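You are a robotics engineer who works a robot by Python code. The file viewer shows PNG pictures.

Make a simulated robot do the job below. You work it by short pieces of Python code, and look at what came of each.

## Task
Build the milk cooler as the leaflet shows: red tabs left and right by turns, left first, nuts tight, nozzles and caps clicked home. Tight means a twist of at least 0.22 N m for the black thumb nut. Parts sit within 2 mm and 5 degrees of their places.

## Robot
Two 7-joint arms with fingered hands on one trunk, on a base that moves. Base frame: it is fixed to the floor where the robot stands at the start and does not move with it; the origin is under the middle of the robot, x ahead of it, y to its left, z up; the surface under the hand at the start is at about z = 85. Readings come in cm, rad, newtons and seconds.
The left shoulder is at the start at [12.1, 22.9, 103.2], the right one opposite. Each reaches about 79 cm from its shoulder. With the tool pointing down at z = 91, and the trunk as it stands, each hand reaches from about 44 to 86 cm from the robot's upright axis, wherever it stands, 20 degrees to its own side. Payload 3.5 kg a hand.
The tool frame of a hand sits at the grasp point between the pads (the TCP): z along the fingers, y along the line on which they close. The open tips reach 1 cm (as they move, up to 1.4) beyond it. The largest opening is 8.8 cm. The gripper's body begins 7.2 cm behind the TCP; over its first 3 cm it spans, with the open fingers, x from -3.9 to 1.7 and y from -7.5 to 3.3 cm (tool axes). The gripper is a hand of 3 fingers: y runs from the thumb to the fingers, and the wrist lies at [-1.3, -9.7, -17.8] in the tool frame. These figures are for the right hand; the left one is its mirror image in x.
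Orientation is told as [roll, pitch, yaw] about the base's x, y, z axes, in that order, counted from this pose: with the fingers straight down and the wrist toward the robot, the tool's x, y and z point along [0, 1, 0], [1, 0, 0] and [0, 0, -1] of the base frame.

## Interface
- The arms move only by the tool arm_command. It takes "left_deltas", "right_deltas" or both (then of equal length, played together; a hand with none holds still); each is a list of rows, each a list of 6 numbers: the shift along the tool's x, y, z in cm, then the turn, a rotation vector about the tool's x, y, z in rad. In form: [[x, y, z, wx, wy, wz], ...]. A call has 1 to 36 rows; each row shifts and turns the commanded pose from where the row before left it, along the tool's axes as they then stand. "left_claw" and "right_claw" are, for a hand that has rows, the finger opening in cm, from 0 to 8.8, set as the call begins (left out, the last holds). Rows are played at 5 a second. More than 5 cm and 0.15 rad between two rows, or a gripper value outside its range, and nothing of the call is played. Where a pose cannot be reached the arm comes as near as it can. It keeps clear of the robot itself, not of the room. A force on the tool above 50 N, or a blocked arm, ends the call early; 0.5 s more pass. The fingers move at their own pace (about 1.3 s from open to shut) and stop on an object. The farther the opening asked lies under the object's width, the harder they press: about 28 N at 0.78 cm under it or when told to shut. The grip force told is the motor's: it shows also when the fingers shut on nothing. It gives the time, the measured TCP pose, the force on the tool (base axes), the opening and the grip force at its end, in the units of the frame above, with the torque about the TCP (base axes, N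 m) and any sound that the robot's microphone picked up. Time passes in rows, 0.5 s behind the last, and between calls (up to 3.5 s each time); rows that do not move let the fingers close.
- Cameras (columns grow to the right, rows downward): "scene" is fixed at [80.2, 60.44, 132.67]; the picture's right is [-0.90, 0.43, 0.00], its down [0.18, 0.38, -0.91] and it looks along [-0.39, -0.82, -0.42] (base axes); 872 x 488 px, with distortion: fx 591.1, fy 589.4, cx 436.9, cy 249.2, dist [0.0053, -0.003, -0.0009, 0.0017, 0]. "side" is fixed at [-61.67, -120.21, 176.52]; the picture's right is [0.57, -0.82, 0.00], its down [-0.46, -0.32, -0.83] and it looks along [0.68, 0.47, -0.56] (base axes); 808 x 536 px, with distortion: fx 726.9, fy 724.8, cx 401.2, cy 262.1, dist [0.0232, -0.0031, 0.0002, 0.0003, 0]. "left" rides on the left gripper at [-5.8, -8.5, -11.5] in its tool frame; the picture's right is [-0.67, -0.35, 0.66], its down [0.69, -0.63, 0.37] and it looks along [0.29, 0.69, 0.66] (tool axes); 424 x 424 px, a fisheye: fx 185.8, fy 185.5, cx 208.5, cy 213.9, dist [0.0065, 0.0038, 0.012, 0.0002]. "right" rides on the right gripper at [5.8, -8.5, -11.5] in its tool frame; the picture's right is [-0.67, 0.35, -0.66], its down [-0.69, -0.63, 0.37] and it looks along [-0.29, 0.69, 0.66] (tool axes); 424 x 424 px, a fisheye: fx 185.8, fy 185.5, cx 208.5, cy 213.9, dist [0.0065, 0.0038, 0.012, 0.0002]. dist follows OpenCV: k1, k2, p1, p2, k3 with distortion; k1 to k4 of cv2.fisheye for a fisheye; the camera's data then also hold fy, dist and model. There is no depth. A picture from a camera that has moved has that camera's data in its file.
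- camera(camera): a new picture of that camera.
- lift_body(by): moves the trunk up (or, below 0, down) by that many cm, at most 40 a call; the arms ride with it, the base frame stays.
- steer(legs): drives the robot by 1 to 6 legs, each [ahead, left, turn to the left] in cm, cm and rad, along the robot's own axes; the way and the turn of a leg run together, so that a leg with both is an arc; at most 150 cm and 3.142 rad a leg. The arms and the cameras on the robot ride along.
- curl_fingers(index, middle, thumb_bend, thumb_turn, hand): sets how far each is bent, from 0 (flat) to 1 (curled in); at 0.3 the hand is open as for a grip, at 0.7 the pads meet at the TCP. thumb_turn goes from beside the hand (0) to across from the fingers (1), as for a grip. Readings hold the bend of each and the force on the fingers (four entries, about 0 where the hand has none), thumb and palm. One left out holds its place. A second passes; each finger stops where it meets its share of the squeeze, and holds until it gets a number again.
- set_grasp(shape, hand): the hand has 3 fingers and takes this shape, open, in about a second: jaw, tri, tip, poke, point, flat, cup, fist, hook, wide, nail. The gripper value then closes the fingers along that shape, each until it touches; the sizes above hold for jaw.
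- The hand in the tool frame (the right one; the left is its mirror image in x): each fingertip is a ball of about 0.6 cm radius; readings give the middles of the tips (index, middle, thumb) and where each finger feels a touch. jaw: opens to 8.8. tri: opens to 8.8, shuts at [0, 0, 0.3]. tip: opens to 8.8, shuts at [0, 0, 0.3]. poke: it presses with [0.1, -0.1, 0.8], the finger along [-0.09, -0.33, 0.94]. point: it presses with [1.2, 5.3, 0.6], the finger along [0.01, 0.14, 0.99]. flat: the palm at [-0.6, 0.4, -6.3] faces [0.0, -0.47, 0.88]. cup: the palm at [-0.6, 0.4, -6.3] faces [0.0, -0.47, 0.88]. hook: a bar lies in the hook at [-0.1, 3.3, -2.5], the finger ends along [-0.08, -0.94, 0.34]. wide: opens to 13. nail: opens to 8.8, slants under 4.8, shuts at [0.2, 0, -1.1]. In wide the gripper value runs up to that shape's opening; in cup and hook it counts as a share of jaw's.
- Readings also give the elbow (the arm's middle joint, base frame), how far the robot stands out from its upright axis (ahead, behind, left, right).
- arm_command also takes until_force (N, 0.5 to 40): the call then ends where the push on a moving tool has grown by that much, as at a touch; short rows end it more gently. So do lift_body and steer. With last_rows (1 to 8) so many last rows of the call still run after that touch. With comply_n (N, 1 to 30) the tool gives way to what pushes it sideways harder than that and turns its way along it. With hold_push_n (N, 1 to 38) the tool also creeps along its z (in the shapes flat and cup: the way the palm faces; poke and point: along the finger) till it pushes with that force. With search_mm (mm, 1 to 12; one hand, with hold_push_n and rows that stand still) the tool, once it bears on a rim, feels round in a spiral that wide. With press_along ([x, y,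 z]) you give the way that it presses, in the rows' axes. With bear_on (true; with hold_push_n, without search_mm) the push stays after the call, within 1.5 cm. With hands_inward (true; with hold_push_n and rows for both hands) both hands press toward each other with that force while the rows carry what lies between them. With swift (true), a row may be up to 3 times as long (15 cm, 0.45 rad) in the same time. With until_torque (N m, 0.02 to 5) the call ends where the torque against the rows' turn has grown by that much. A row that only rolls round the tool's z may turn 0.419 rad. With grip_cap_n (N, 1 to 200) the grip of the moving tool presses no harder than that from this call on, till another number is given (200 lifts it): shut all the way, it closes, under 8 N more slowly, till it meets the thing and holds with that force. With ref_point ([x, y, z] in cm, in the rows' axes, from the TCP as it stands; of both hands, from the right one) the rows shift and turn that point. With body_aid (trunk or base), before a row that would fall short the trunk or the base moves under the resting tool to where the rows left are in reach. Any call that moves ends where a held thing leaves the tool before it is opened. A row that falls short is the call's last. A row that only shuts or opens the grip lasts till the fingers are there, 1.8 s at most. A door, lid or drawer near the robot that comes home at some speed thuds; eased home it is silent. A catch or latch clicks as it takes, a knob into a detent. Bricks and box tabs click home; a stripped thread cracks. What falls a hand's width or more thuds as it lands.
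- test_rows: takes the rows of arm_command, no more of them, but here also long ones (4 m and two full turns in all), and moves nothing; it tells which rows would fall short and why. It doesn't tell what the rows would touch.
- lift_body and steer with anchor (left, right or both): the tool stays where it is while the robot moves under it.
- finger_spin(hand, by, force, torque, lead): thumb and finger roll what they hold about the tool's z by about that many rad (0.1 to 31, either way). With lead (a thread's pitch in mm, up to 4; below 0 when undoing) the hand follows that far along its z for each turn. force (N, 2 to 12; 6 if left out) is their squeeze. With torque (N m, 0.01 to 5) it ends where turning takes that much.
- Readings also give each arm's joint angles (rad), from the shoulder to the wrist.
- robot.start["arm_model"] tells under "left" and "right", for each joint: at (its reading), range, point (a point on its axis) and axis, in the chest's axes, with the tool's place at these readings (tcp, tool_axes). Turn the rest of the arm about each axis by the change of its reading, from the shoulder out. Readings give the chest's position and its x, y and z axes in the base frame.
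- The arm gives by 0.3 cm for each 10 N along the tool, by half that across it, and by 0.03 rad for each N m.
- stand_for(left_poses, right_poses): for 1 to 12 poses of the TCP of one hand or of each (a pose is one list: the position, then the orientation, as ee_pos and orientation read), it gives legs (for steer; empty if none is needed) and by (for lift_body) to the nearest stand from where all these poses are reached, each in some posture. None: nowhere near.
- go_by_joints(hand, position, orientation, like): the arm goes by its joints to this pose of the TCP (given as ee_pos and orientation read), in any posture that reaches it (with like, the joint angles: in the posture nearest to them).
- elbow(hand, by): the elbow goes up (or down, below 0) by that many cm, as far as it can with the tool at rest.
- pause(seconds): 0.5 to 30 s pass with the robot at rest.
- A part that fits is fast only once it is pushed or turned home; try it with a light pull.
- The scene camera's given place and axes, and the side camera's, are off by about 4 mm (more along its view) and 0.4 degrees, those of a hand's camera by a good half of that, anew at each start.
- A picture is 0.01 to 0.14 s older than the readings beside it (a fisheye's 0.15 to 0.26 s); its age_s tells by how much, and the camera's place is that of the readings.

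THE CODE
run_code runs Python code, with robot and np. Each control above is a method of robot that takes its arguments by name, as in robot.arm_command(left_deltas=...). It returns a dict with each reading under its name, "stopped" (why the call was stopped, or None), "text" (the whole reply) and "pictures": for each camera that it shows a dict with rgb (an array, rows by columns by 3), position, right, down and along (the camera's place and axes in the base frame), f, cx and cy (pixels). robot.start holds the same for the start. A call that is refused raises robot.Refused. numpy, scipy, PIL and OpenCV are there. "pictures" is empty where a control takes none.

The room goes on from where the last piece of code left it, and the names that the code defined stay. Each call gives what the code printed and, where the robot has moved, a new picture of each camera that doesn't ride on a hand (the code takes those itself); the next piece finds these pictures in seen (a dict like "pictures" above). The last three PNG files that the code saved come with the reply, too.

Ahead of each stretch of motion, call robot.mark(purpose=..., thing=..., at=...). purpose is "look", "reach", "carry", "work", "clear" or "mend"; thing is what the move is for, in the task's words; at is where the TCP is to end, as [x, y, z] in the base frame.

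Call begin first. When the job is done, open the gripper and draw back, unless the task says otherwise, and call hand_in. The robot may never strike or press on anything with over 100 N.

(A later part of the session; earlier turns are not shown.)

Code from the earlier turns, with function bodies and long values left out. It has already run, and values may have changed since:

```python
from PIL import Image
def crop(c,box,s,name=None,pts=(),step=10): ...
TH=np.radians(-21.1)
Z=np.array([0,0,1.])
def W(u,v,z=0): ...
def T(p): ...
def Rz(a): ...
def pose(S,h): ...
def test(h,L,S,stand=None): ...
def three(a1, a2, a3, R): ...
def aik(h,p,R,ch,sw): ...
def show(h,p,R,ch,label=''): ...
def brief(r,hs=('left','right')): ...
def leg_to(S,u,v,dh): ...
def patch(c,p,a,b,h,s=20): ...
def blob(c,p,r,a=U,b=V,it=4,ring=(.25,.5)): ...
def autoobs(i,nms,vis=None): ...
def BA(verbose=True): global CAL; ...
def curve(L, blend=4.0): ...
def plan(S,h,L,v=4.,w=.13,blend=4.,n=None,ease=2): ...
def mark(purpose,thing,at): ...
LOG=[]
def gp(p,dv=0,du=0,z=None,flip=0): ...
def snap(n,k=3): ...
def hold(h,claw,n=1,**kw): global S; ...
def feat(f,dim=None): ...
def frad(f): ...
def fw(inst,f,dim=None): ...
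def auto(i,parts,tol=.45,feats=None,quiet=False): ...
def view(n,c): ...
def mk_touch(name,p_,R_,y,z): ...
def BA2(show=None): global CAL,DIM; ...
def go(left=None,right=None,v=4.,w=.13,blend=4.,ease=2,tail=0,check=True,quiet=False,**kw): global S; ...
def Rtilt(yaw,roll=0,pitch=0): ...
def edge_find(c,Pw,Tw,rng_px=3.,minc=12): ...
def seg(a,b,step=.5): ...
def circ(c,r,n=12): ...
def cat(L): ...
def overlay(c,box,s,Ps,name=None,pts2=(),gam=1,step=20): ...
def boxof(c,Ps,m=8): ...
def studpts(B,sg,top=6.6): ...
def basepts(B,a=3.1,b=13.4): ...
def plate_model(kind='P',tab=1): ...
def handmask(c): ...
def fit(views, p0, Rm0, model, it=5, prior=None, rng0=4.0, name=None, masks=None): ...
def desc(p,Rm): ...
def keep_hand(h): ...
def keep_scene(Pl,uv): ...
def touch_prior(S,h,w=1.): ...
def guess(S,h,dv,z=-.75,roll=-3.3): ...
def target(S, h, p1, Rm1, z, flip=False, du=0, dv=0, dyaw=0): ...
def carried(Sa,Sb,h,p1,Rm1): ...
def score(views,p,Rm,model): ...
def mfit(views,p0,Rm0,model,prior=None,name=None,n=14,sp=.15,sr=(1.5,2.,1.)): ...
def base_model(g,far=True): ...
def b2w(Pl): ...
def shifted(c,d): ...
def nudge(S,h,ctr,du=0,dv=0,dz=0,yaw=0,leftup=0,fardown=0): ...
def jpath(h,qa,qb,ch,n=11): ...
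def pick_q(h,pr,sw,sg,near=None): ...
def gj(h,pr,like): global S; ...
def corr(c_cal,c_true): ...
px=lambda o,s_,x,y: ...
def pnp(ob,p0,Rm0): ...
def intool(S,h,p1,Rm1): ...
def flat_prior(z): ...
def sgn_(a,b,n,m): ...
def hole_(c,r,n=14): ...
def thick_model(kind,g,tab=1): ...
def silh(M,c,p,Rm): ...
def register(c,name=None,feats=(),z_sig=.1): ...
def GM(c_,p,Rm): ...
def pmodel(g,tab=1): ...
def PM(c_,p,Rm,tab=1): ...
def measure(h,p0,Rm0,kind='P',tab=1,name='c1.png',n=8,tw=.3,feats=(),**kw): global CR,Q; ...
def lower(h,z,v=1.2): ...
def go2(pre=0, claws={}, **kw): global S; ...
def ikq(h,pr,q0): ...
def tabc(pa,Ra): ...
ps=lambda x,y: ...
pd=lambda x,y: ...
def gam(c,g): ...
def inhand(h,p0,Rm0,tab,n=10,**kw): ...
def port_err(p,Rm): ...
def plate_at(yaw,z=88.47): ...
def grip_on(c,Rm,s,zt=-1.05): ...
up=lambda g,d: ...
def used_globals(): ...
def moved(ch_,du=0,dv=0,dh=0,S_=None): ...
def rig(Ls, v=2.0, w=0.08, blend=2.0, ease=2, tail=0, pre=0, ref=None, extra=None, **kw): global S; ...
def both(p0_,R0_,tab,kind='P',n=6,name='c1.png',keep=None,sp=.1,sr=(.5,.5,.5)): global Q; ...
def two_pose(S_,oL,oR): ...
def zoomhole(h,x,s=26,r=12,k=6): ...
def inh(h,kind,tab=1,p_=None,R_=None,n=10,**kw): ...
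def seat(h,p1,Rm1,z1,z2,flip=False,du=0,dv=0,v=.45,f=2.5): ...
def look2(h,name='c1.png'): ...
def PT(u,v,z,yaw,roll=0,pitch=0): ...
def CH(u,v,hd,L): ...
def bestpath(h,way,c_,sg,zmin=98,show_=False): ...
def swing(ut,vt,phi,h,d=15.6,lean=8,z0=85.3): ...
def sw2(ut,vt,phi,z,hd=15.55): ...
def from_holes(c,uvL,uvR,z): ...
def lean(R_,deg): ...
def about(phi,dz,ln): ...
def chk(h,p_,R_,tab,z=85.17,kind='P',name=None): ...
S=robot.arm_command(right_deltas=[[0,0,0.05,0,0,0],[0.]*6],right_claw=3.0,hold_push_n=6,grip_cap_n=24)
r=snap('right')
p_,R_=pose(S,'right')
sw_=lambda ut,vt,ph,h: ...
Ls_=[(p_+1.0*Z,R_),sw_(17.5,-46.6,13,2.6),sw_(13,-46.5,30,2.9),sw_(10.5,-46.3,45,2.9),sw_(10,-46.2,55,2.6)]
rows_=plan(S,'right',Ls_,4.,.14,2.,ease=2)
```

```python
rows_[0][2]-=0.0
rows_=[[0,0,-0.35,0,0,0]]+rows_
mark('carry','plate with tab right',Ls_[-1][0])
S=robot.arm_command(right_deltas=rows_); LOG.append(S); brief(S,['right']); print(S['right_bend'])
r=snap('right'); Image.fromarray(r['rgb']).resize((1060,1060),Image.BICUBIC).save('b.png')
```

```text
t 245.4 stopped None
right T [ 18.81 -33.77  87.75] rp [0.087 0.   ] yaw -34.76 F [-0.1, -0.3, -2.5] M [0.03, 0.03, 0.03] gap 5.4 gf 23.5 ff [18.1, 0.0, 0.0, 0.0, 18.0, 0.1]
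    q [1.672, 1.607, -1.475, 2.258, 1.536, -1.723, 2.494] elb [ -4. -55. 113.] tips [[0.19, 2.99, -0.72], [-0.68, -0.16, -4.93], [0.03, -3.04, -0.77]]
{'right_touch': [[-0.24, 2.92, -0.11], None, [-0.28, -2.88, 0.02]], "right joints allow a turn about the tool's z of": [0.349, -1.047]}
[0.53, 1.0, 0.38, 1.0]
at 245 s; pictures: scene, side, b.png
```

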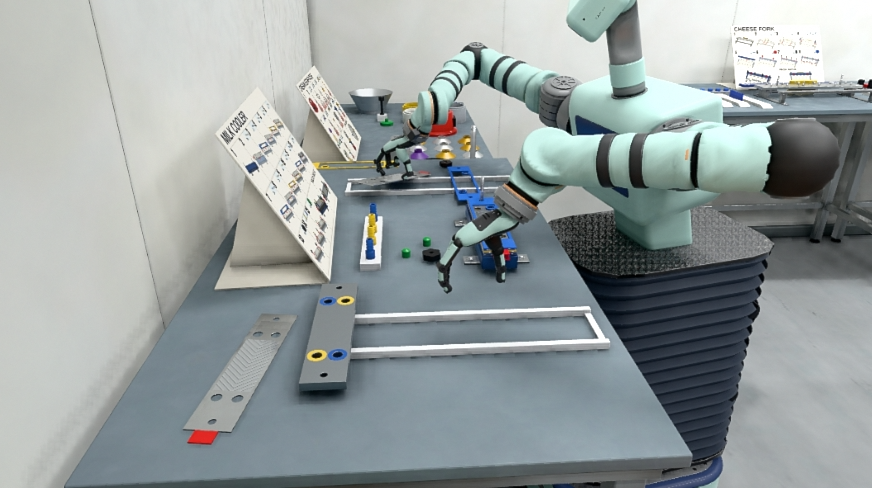

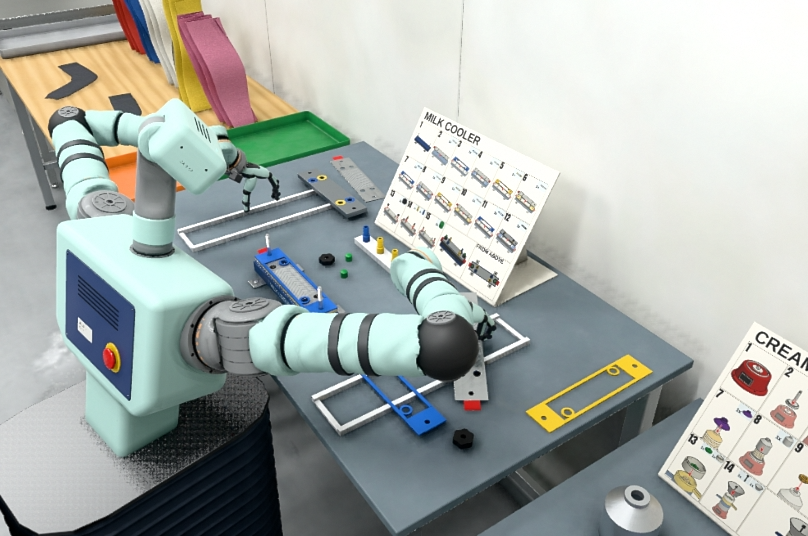

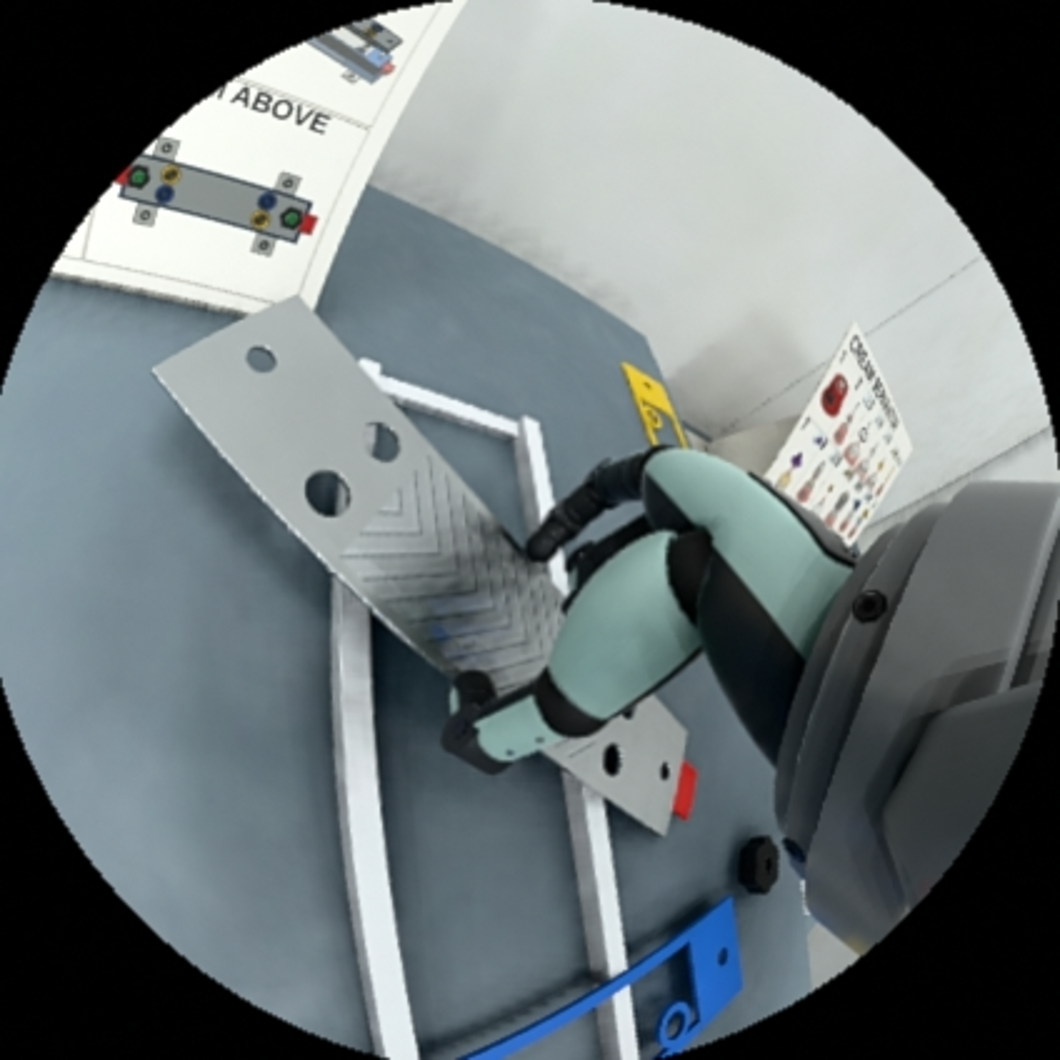

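```python
g_=PT(18.8,-33.7,86.2,-33,0,1)
mark('carry','plate with tab right',g_[0])
go(right=[g_],v=0.9,ease=1)
r=snap('right'); Image.fromarray(r['rgb']).resize((1060,1060),Image.BICUBIC).save('b.png')
```

```text
rows 3
t 246.4 stopped None
right T [ 18.85 -33.62  86.34] rp [0.021 0.002] yaw -33.16 F [-0.5, -0.4, 1.1] M [-0.01, 0.01, -0.01] gap 5.44 gf 24.4 ff [18.4, 0.1, 0.1, 0.0, 17.6, 0.0]
    q [1.658, 1.559, -1.494, 2.227, 1.538, -1.758, 2.473] elb [ -2. -54. 112.] tips [[0.19, 2.99, -0.72], [-0.68, -0.16, -4.93], [0.03, -3.04, -0.77]]
{'right_touch': [[-0.27, 2.82, -0.07], None, [-0.32, -2.86, -0.02]], "right joints allow a turn about the tool's z of": [0.349, -1.222]}
at 246 s; pictures: scene, side, b.png
```

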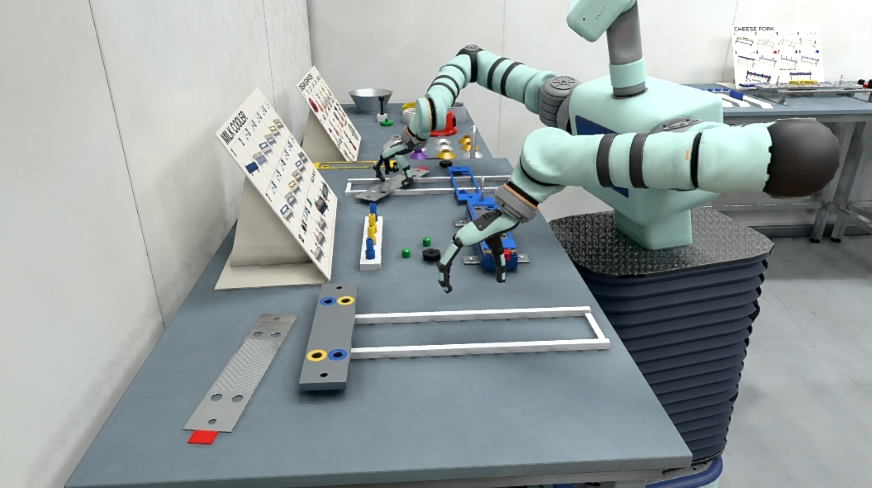

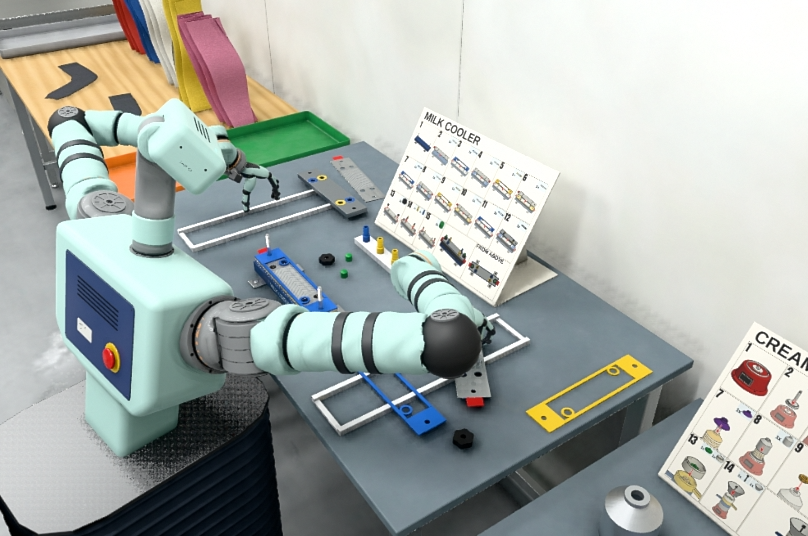

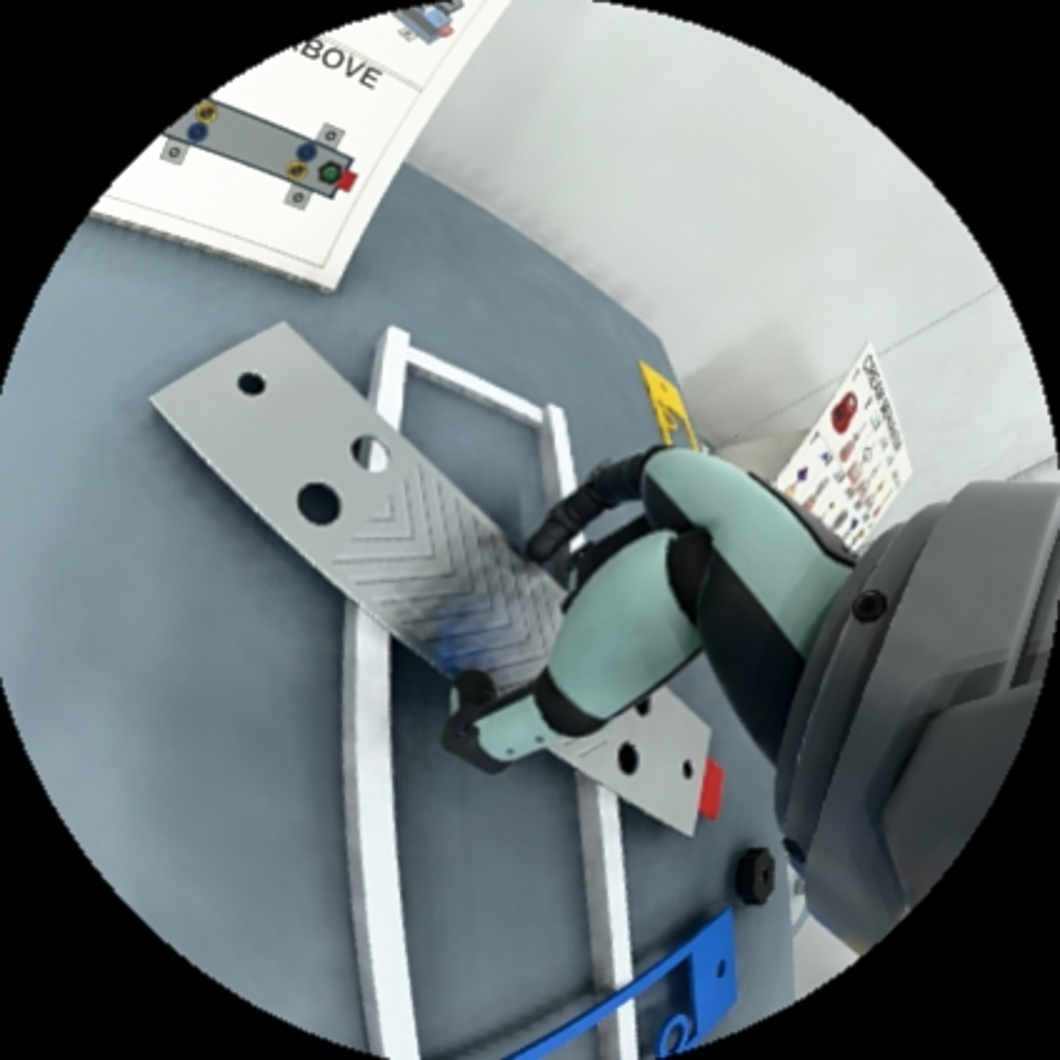

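```python
g_=PT(12.4,-32.9,86.2,0,0,0.5)
mark('carry','plate with tab right',g_[0])
go(right=[g_],v=2.5,w=.12,ease=2)
r=snap('right'); Image.fromarray(r['rgb']).resize((1060,1060),Image.BICUBIC).save('b.png')
```

```text
rows 7
t 248.3 stopped None
right T [ 12.38 -32.91  86.24] rp [ 0.002 -0.004] yaw -0.16 F [1.2, -1.8, 3.4] M [-0.02, -0.04, 0.0] gap 5.39 gf 24.0 ff [18.6, 0.0, 0.1, 0.1, 17.3, 0.1]
    q [1.531, 1.831, -1.438, 2.498, 1.253, -1.279, 1.855] elb [-10. -58. 113.] tips [[0.1, 3.06, -0.74], [-0.68, -0.16, -4.93], [0.09, -3.08, -0.8]]
{'right_touch': [[-0.26, 2.84, -0.07], None, [-0.2, -2.85, -0.11]], "right joints allow a turn about the tool's z of": [0.698, -0.698]}
at 248 s; pictures: scene, side, b.png
```

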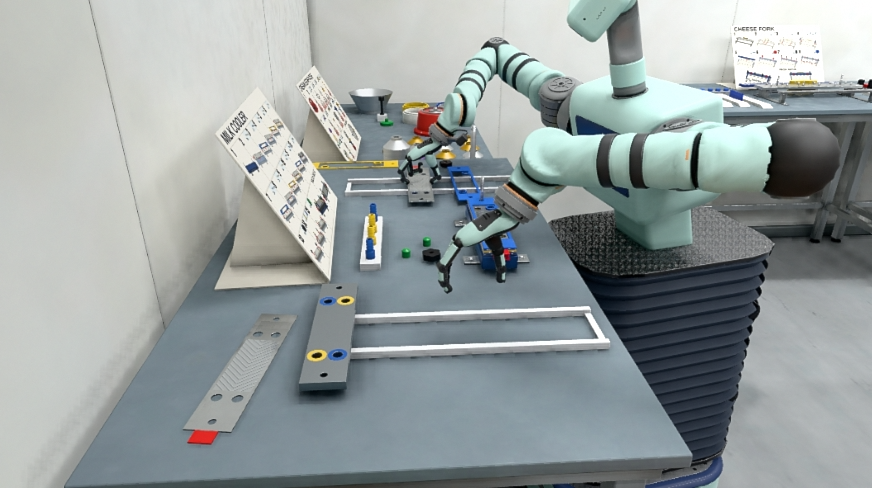

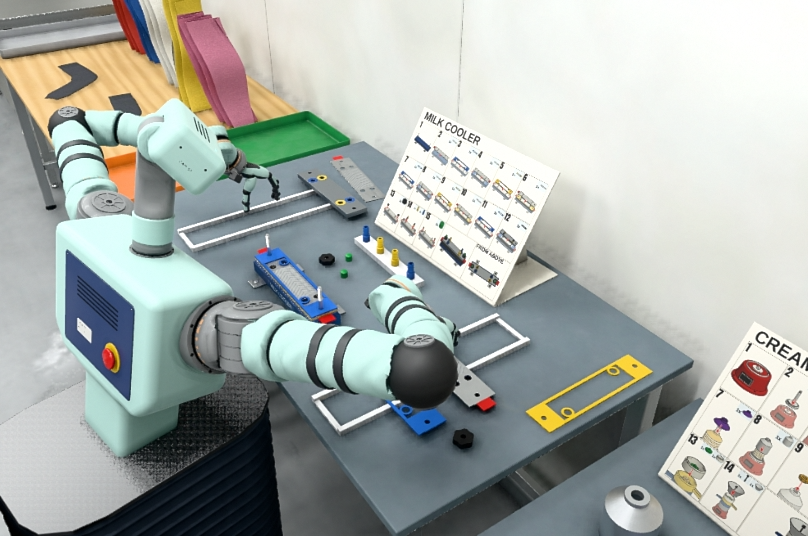

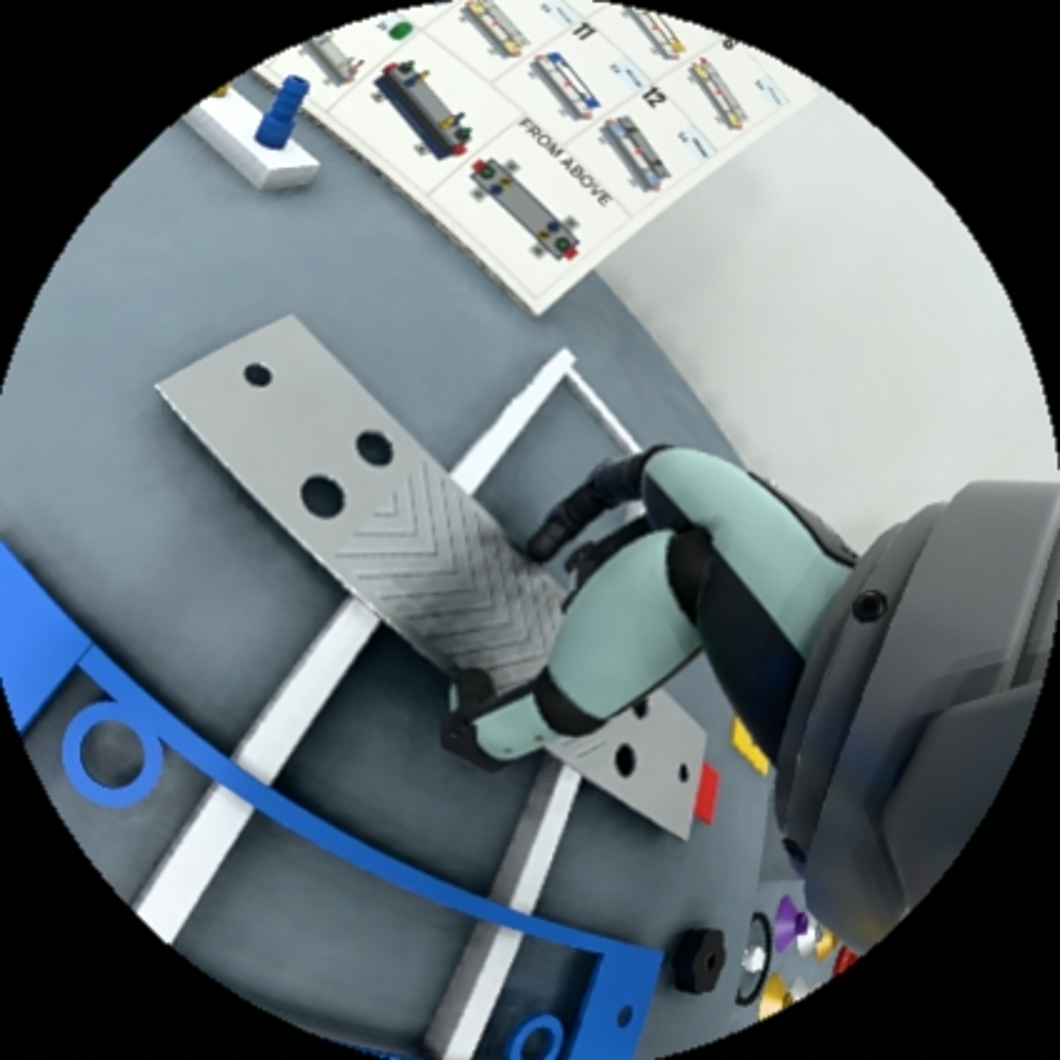

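```python
p_,R_=pose(S,'right')
pE,RE,_=chk('right',W(12.4,-33.5,86.36),Rz(TH),-1,z=86.36,name='c1.png')
g1_=PT(31.4,-54.3,86.6,-89.3,0,3)
Ls_=[(p_+3.2*Z,R_),PT(24,-46,90,-50,0,1),g1_]
print(test('right',Ls_,S)['text'])
```

```text
scores [129, 129, 129, 129, 129]
centre [ 12.431 -33.158  86.43 ] holes [ 12.486 -21.672  86.42 ] [ 12.377 -44.645  86.44 ] yaw -0.27  left-up -0.05  far-down 0.59
fit 0.18 [157]
in tool: centre [-0.247  0.055 -0.19 ] long axis [1.    0.002 0.003] across [-0.002  1.     0.014]
every row is in reach
right fingertips at the last pose, as now bent (base frame): [[34.8, -97.3, 86.9], [35.0, -93.9, 91.0], [36.9, -91.5, 87.0]]
at 248 s; pictures: scene, side, c1.png
```

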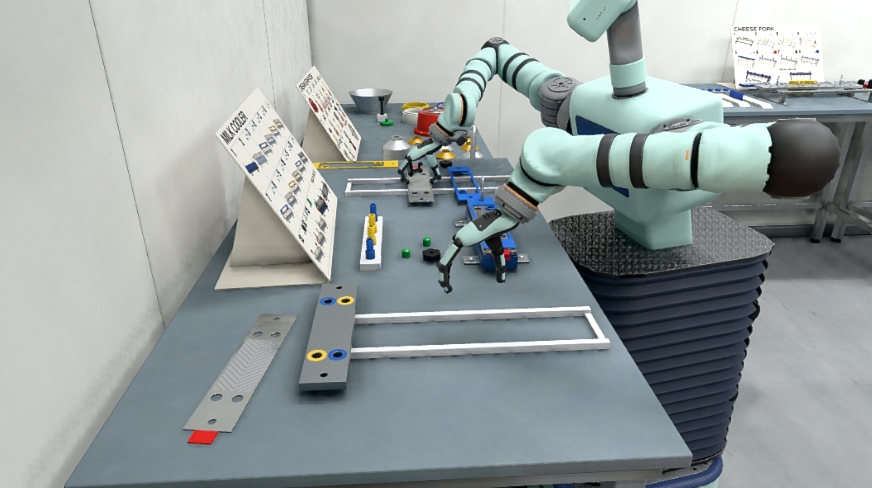

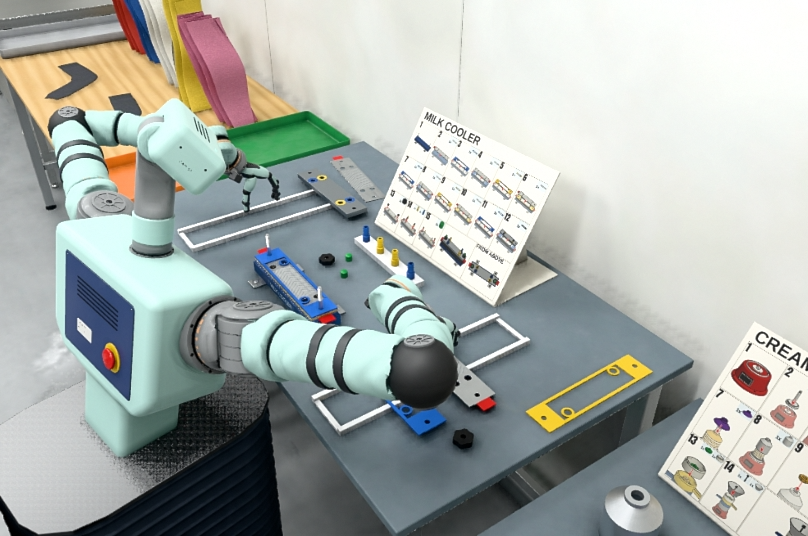

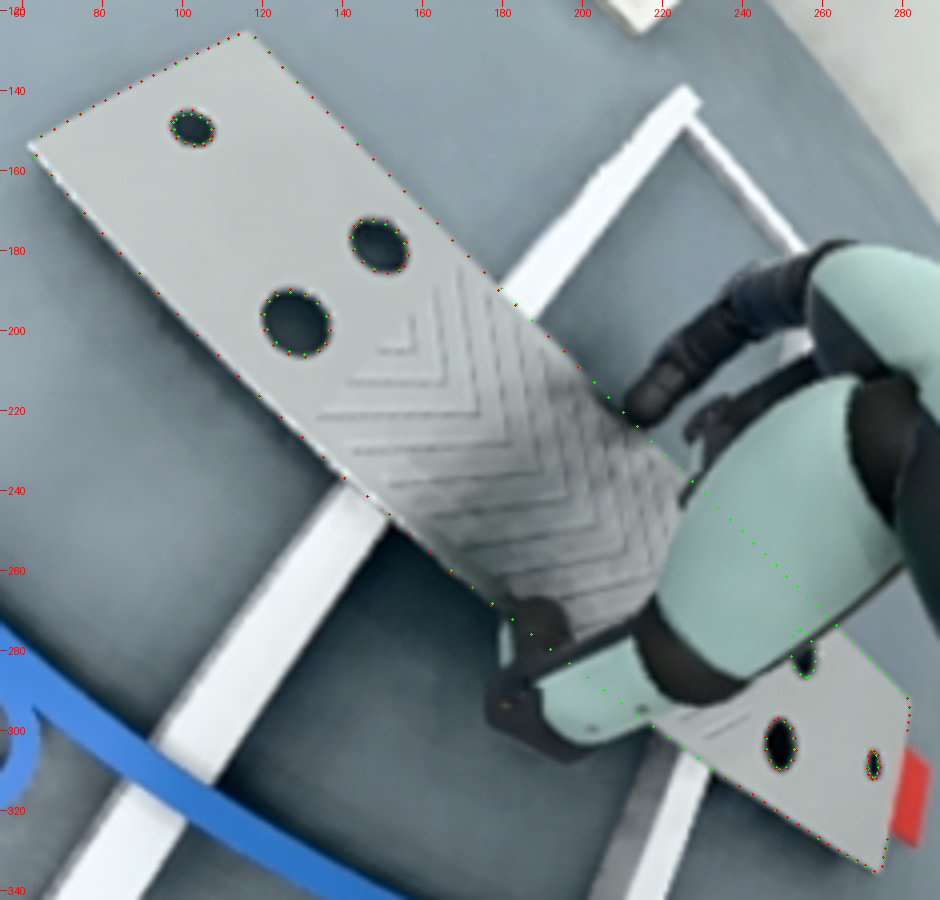

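```python
def go3(h,L,lead=1,v=4.,w=.13,blend=4.,ease=2,tail=0,**kw):
    global S
    rows=[[0.]*6]*lead+plan(S,h,L,v,w,blend,None,ease)+[[0.]*6]*tail
    t=robot.test_rows(**{h+'_deltas':rows})['text']
    if 'would fall short: row' in t: print('NOT MOVED:',t); raise RuntimeError('short')
    S=robot.arm_command(**{h+'_deltas':rows},**kw); LOG.append(S); print('rows',len(rows)); brief(S,[h])
    if S['stopped'] and 'until_force' not in kw and 'until_torque' not in kw: raise RuntimeError(S['stopped'])
    return S
mark('reach','yellow gasket',g1_[0])
go3('right',Ls_,lead=2,v=4,w=.14,blend=2.5,tail=1,right_claw=5.75)
pY,RY,o_=chk('right',W(30.45,-54.26,85.3),Rz(TH+np.radians(-89.3)),1,z=85.3,kind='G',name='c1.png')
```

```text
rows 17
t 252.4 stopped None
right T [ 31.48 -54.11  86.16] rp [0.048 0.   ] yaw -89.25 F [0.4, 0.2, 0.5] M [0.04, 0.02, 0.01] gap 5.77 gf 0.0 ff [0.0, 0.0, 0.1, 0.0, 0.0, 0.0]
    q [1.59, 1.354, -1.494, 1.169, 1.787, -1.89, 2.58] elb [  1. -51. 109.] tips [[-0.01, 3.52, -0.49], [-0.7, -0.27, -4.08], [-0.05, -3.46, -0.51]]
{"right joints allow a turn about the tool's z of": [0.524, -2.618]}
scores [80, 80, 80, 80, 55]
centre [ 30.528 -54.329  85.278] holes [ 42.014 -54.181  85.298] [ 19.042 -54.477  85.259] yaw -89.26  left-up 0.10  far-down -0.15
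fit 0.05 [81]
in tool: centre [-0.998  0.202  0.835] long axis [0.999 0.    0.046] across [-0.     1.    -0.003]
at 252 s; pictures: scene, side, c1.png
```

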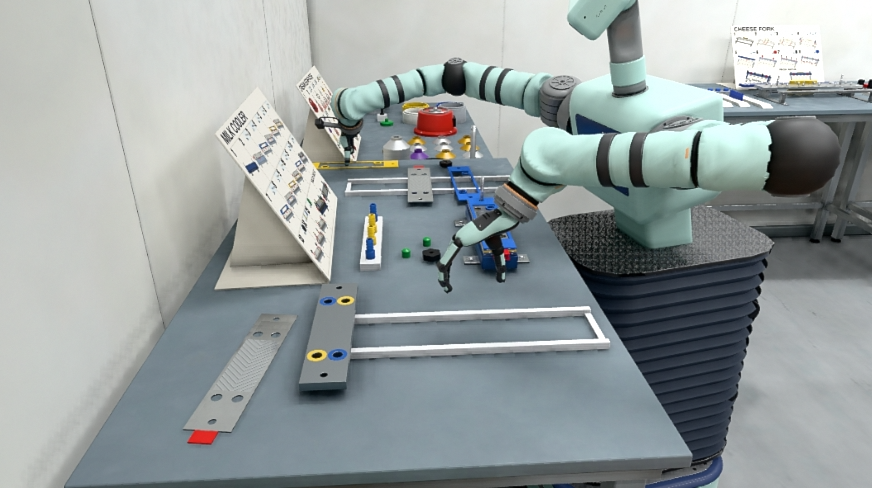

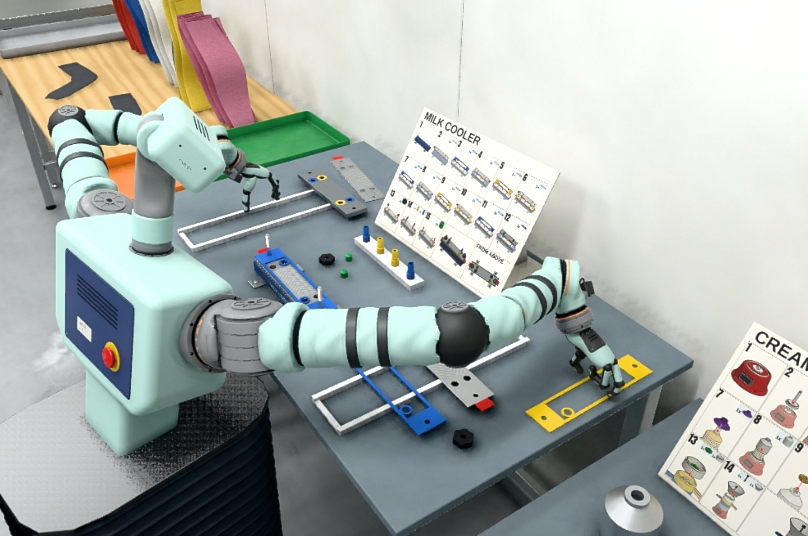

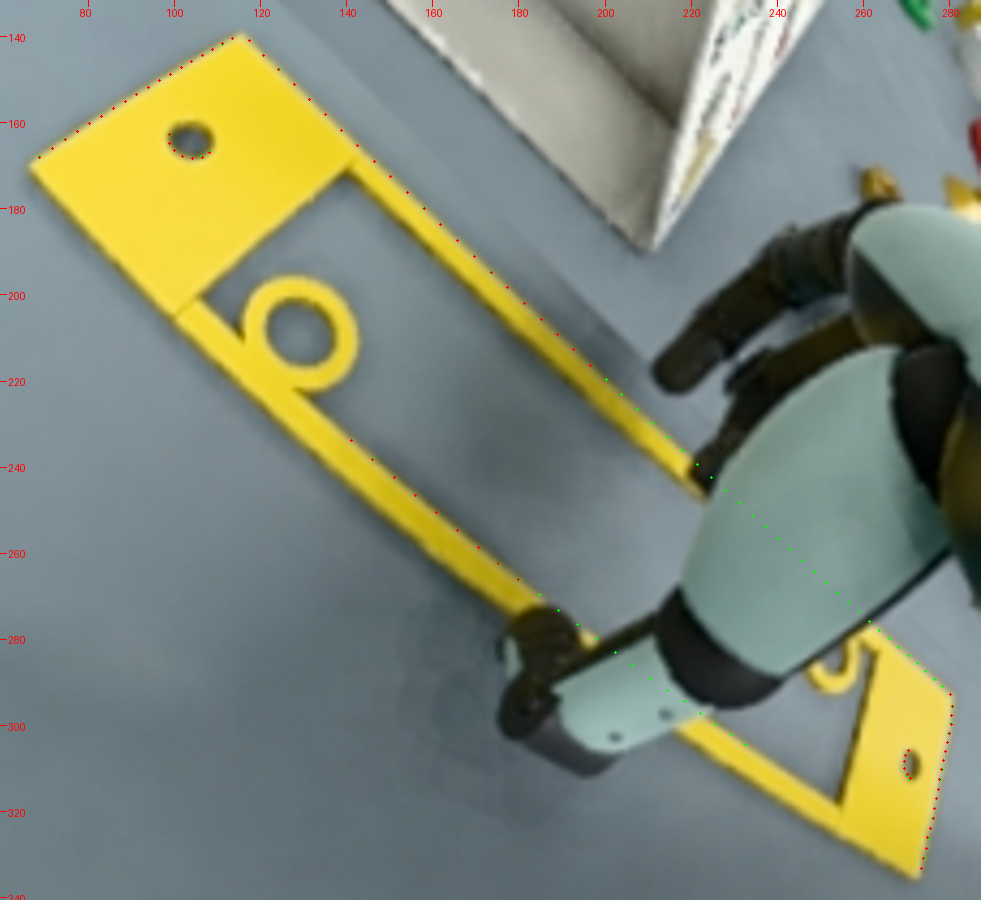

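```python
p_,R_=pose(S,'right')
mark('reach','yellow gasket',p_-0.95*Z)
S=robot.arm_command(right_deltas=[[-0.08,0.1,0.5,0,0,0],[-0.05,0.07,0.35,0,0,0],[0.]*6,[0.]*6],hold_push_n=4); LOG.append(S); brief(S,['right'])
```

```text
t 253.4 stopped None
right T [ 31.43 -54.41  85.14] rp [0.049 0.   ] yaw -89.14 F [0.0, 0.0, 7.3] M [0.05, 0.01, -0.02] gap 5.76 gf 0.0 ff [2.0, 0.0, 0.0, 0.0, 3.6, 0.1]
    q [1.566, 1.349, -1.494, 1.166, 1.768, -1.857, 2.574] elb [  1. -51. 109.] tips [[-0.01, 3.52, -0.49], [-0.7, -0.27, -4.08], [0.1, -3.44, -0.61]]
{'left_mean force': [0.37, -0.09, 0.01], 'right_mean force': [1.08, -0.97, 4.3], 'right_touch': [[0.27, 3.52, 0.26], None, [-0.3, -3.42, 0.25]], "right joints allow a turn about the tool's z of": [0.524, -1.571]}
at 253 s; pictures: scene, side
```

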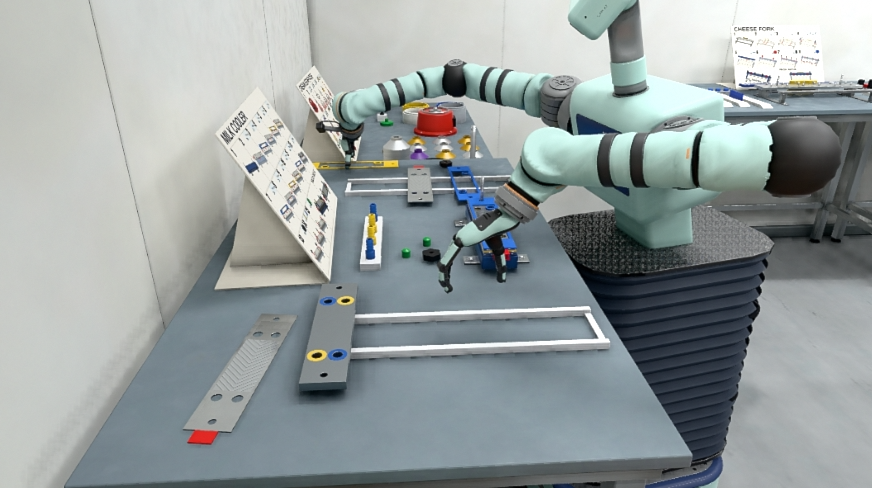

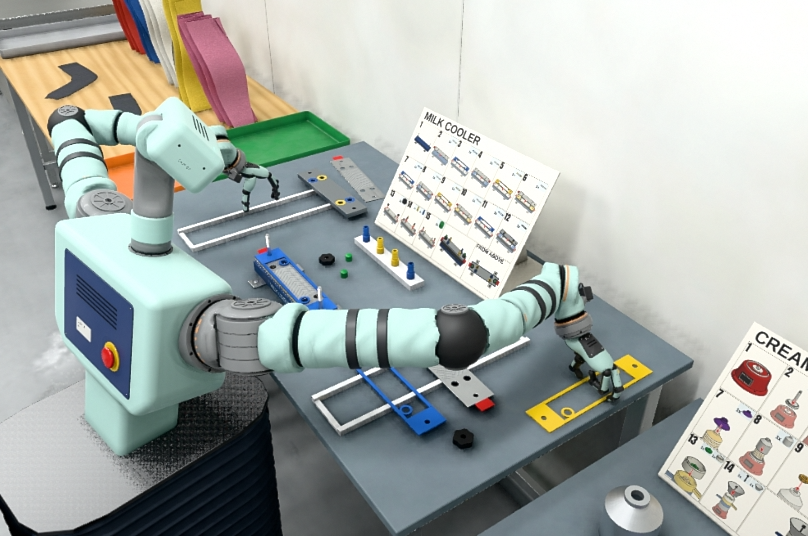

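```python
S=robot.arm_command(right_deltas=[[0,0,0.1,0,0,0],[0,0,0.12,0,0,0],[0,0,0.08,0,0,0],[0.]*6],right_claw=4.6,hold_push_n=4,grip_cap_n=10); LOG.append(S); brief(S,['right']); print(S['right_bend'])
r=snap('right'); crop(r,(130,170,290,330),6,'b.png',step=0)
```

```text
t 254.6 stopped None
right T [ 31.38 -54.39  84.9 ] rp [ 0.048 -0.001] yaw -88.91 F [0.0, -0.8, 4.9] M [0.04, -0.02, 0.0] gap 4.94 gf 10.0 ff [9.7, 0.0, 0.0, 0.1, 9.4, 0.0]
    q [1.56, 1.344, -1.494, 1.159, 1.763, -1.848, 2.569] elb [  1. -51. 109.] tips [[-0.01, 3.17, -1.0], [-0.65, -0.27, -4.52], [0.04, -3.22, -0.97]]
{'right_touch': [[-0.38, 2.91, -0.36], None, [-0.24, -2.91, -0.34]], "right joints allow a turn about the tool's z of": [0.524, -1.571]}
[0.53, 0.97, 0.38, 1.0]
at 255 s; pictures: scene, side, b.png
```

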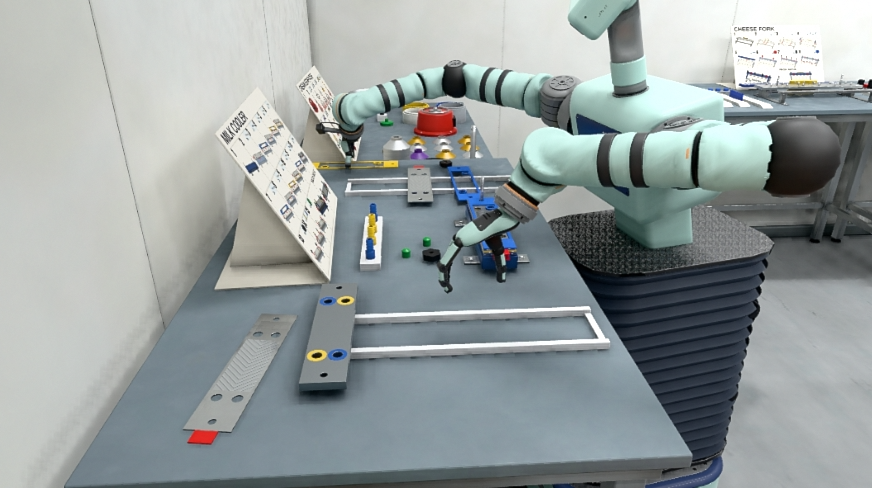

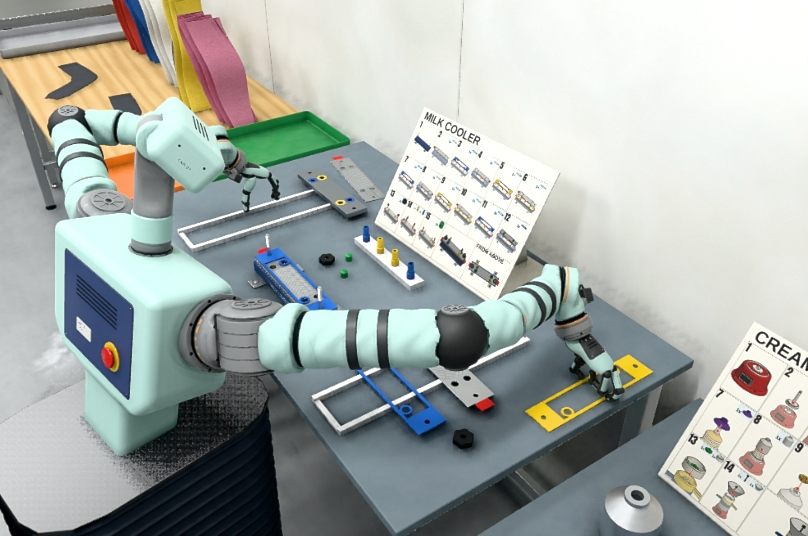

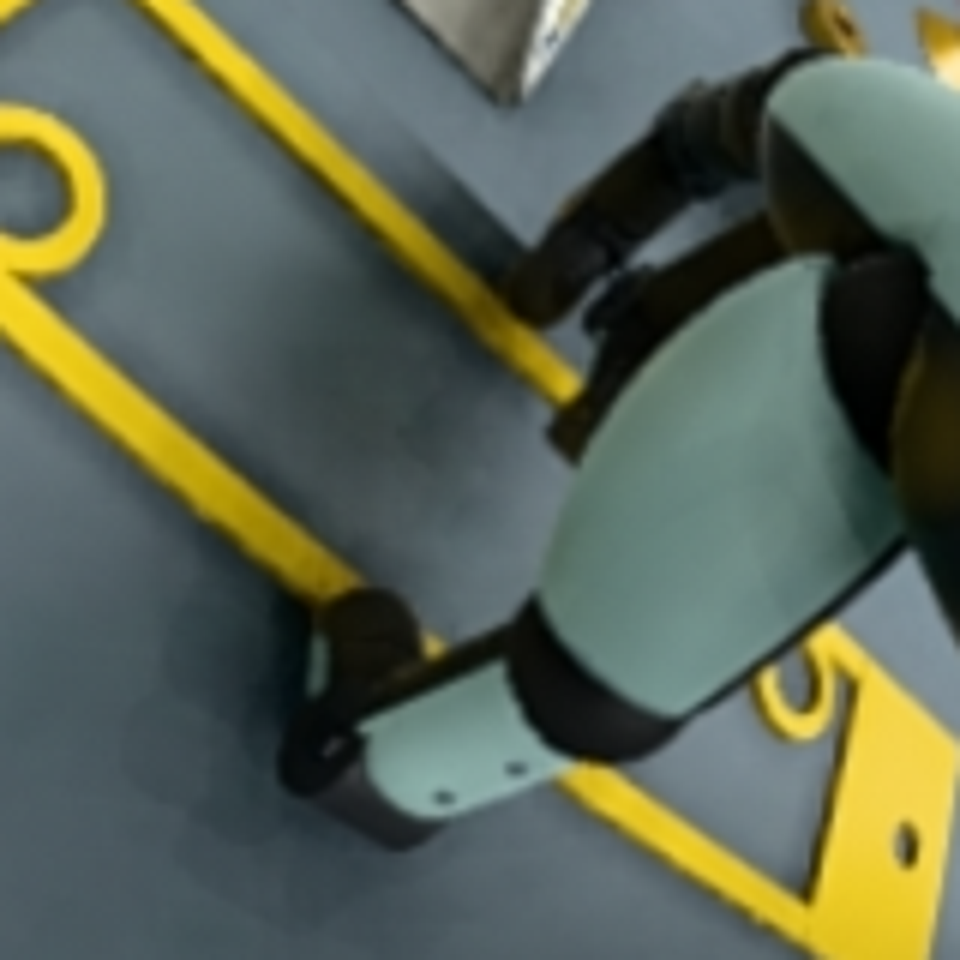

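```python
p_,R_=pose(S,'right')
sw_=lambda ut,vt,ph,h: swing(ut,vt,ph,h,d=13.85,lean=3,z0=84.95)
Ls_=[(p_+1.3*Z,R_),sw_(17.9,-54.3,6,2.7),sw_(19.3,-53,30,3.0),sw_(21,-50.5,60,3.0),sw_(22.3,-47.3,84,2.8),PT(22.5,-32.7,86.9,0,0,2),PT(22.5,-32.6,86.15,0,0,1)]
mark('carry','yellow gasket',Ls_[-1][0])
go3('right',Ls_,lead=0,v=3.5,w=.14,blend=1.5,ease=2)
r=snap('right'); Image.fromarray(r['rgb']).resize((1060,1060),Image.BICUBIC).save('b.png')
```

```text
rows 14
t 257.9 stopped None
right T [ 22.69 -32.45  86.09] rp [0.022 0.001] yaw -0.44 F [-0.4, -0.3, 1.2] M [0.06, 0.04, 0.0] gap 4.94 gf 10.5 ff [8.7, 0.0, 0.0, 0.0, 9.4, 0.0]
    q [1.452, 1.604, -1.323, 2.086, 1.332, -1.194, 1.613] elb [ -5. -56. 111.] tips [[-0.01, 3.17, -1.0], [-0.71, -0.32, -4.89], [0.04, -3.22, -0.97]]
{'right_touch': [[-0.49, 2.95, -0.42], None, [-0.32, -2.85, -0.32]], "right joints allow a turn about the tool's z of": [1.047, -2.269]}
at 258 s; pictures: scene, side, b.png
```

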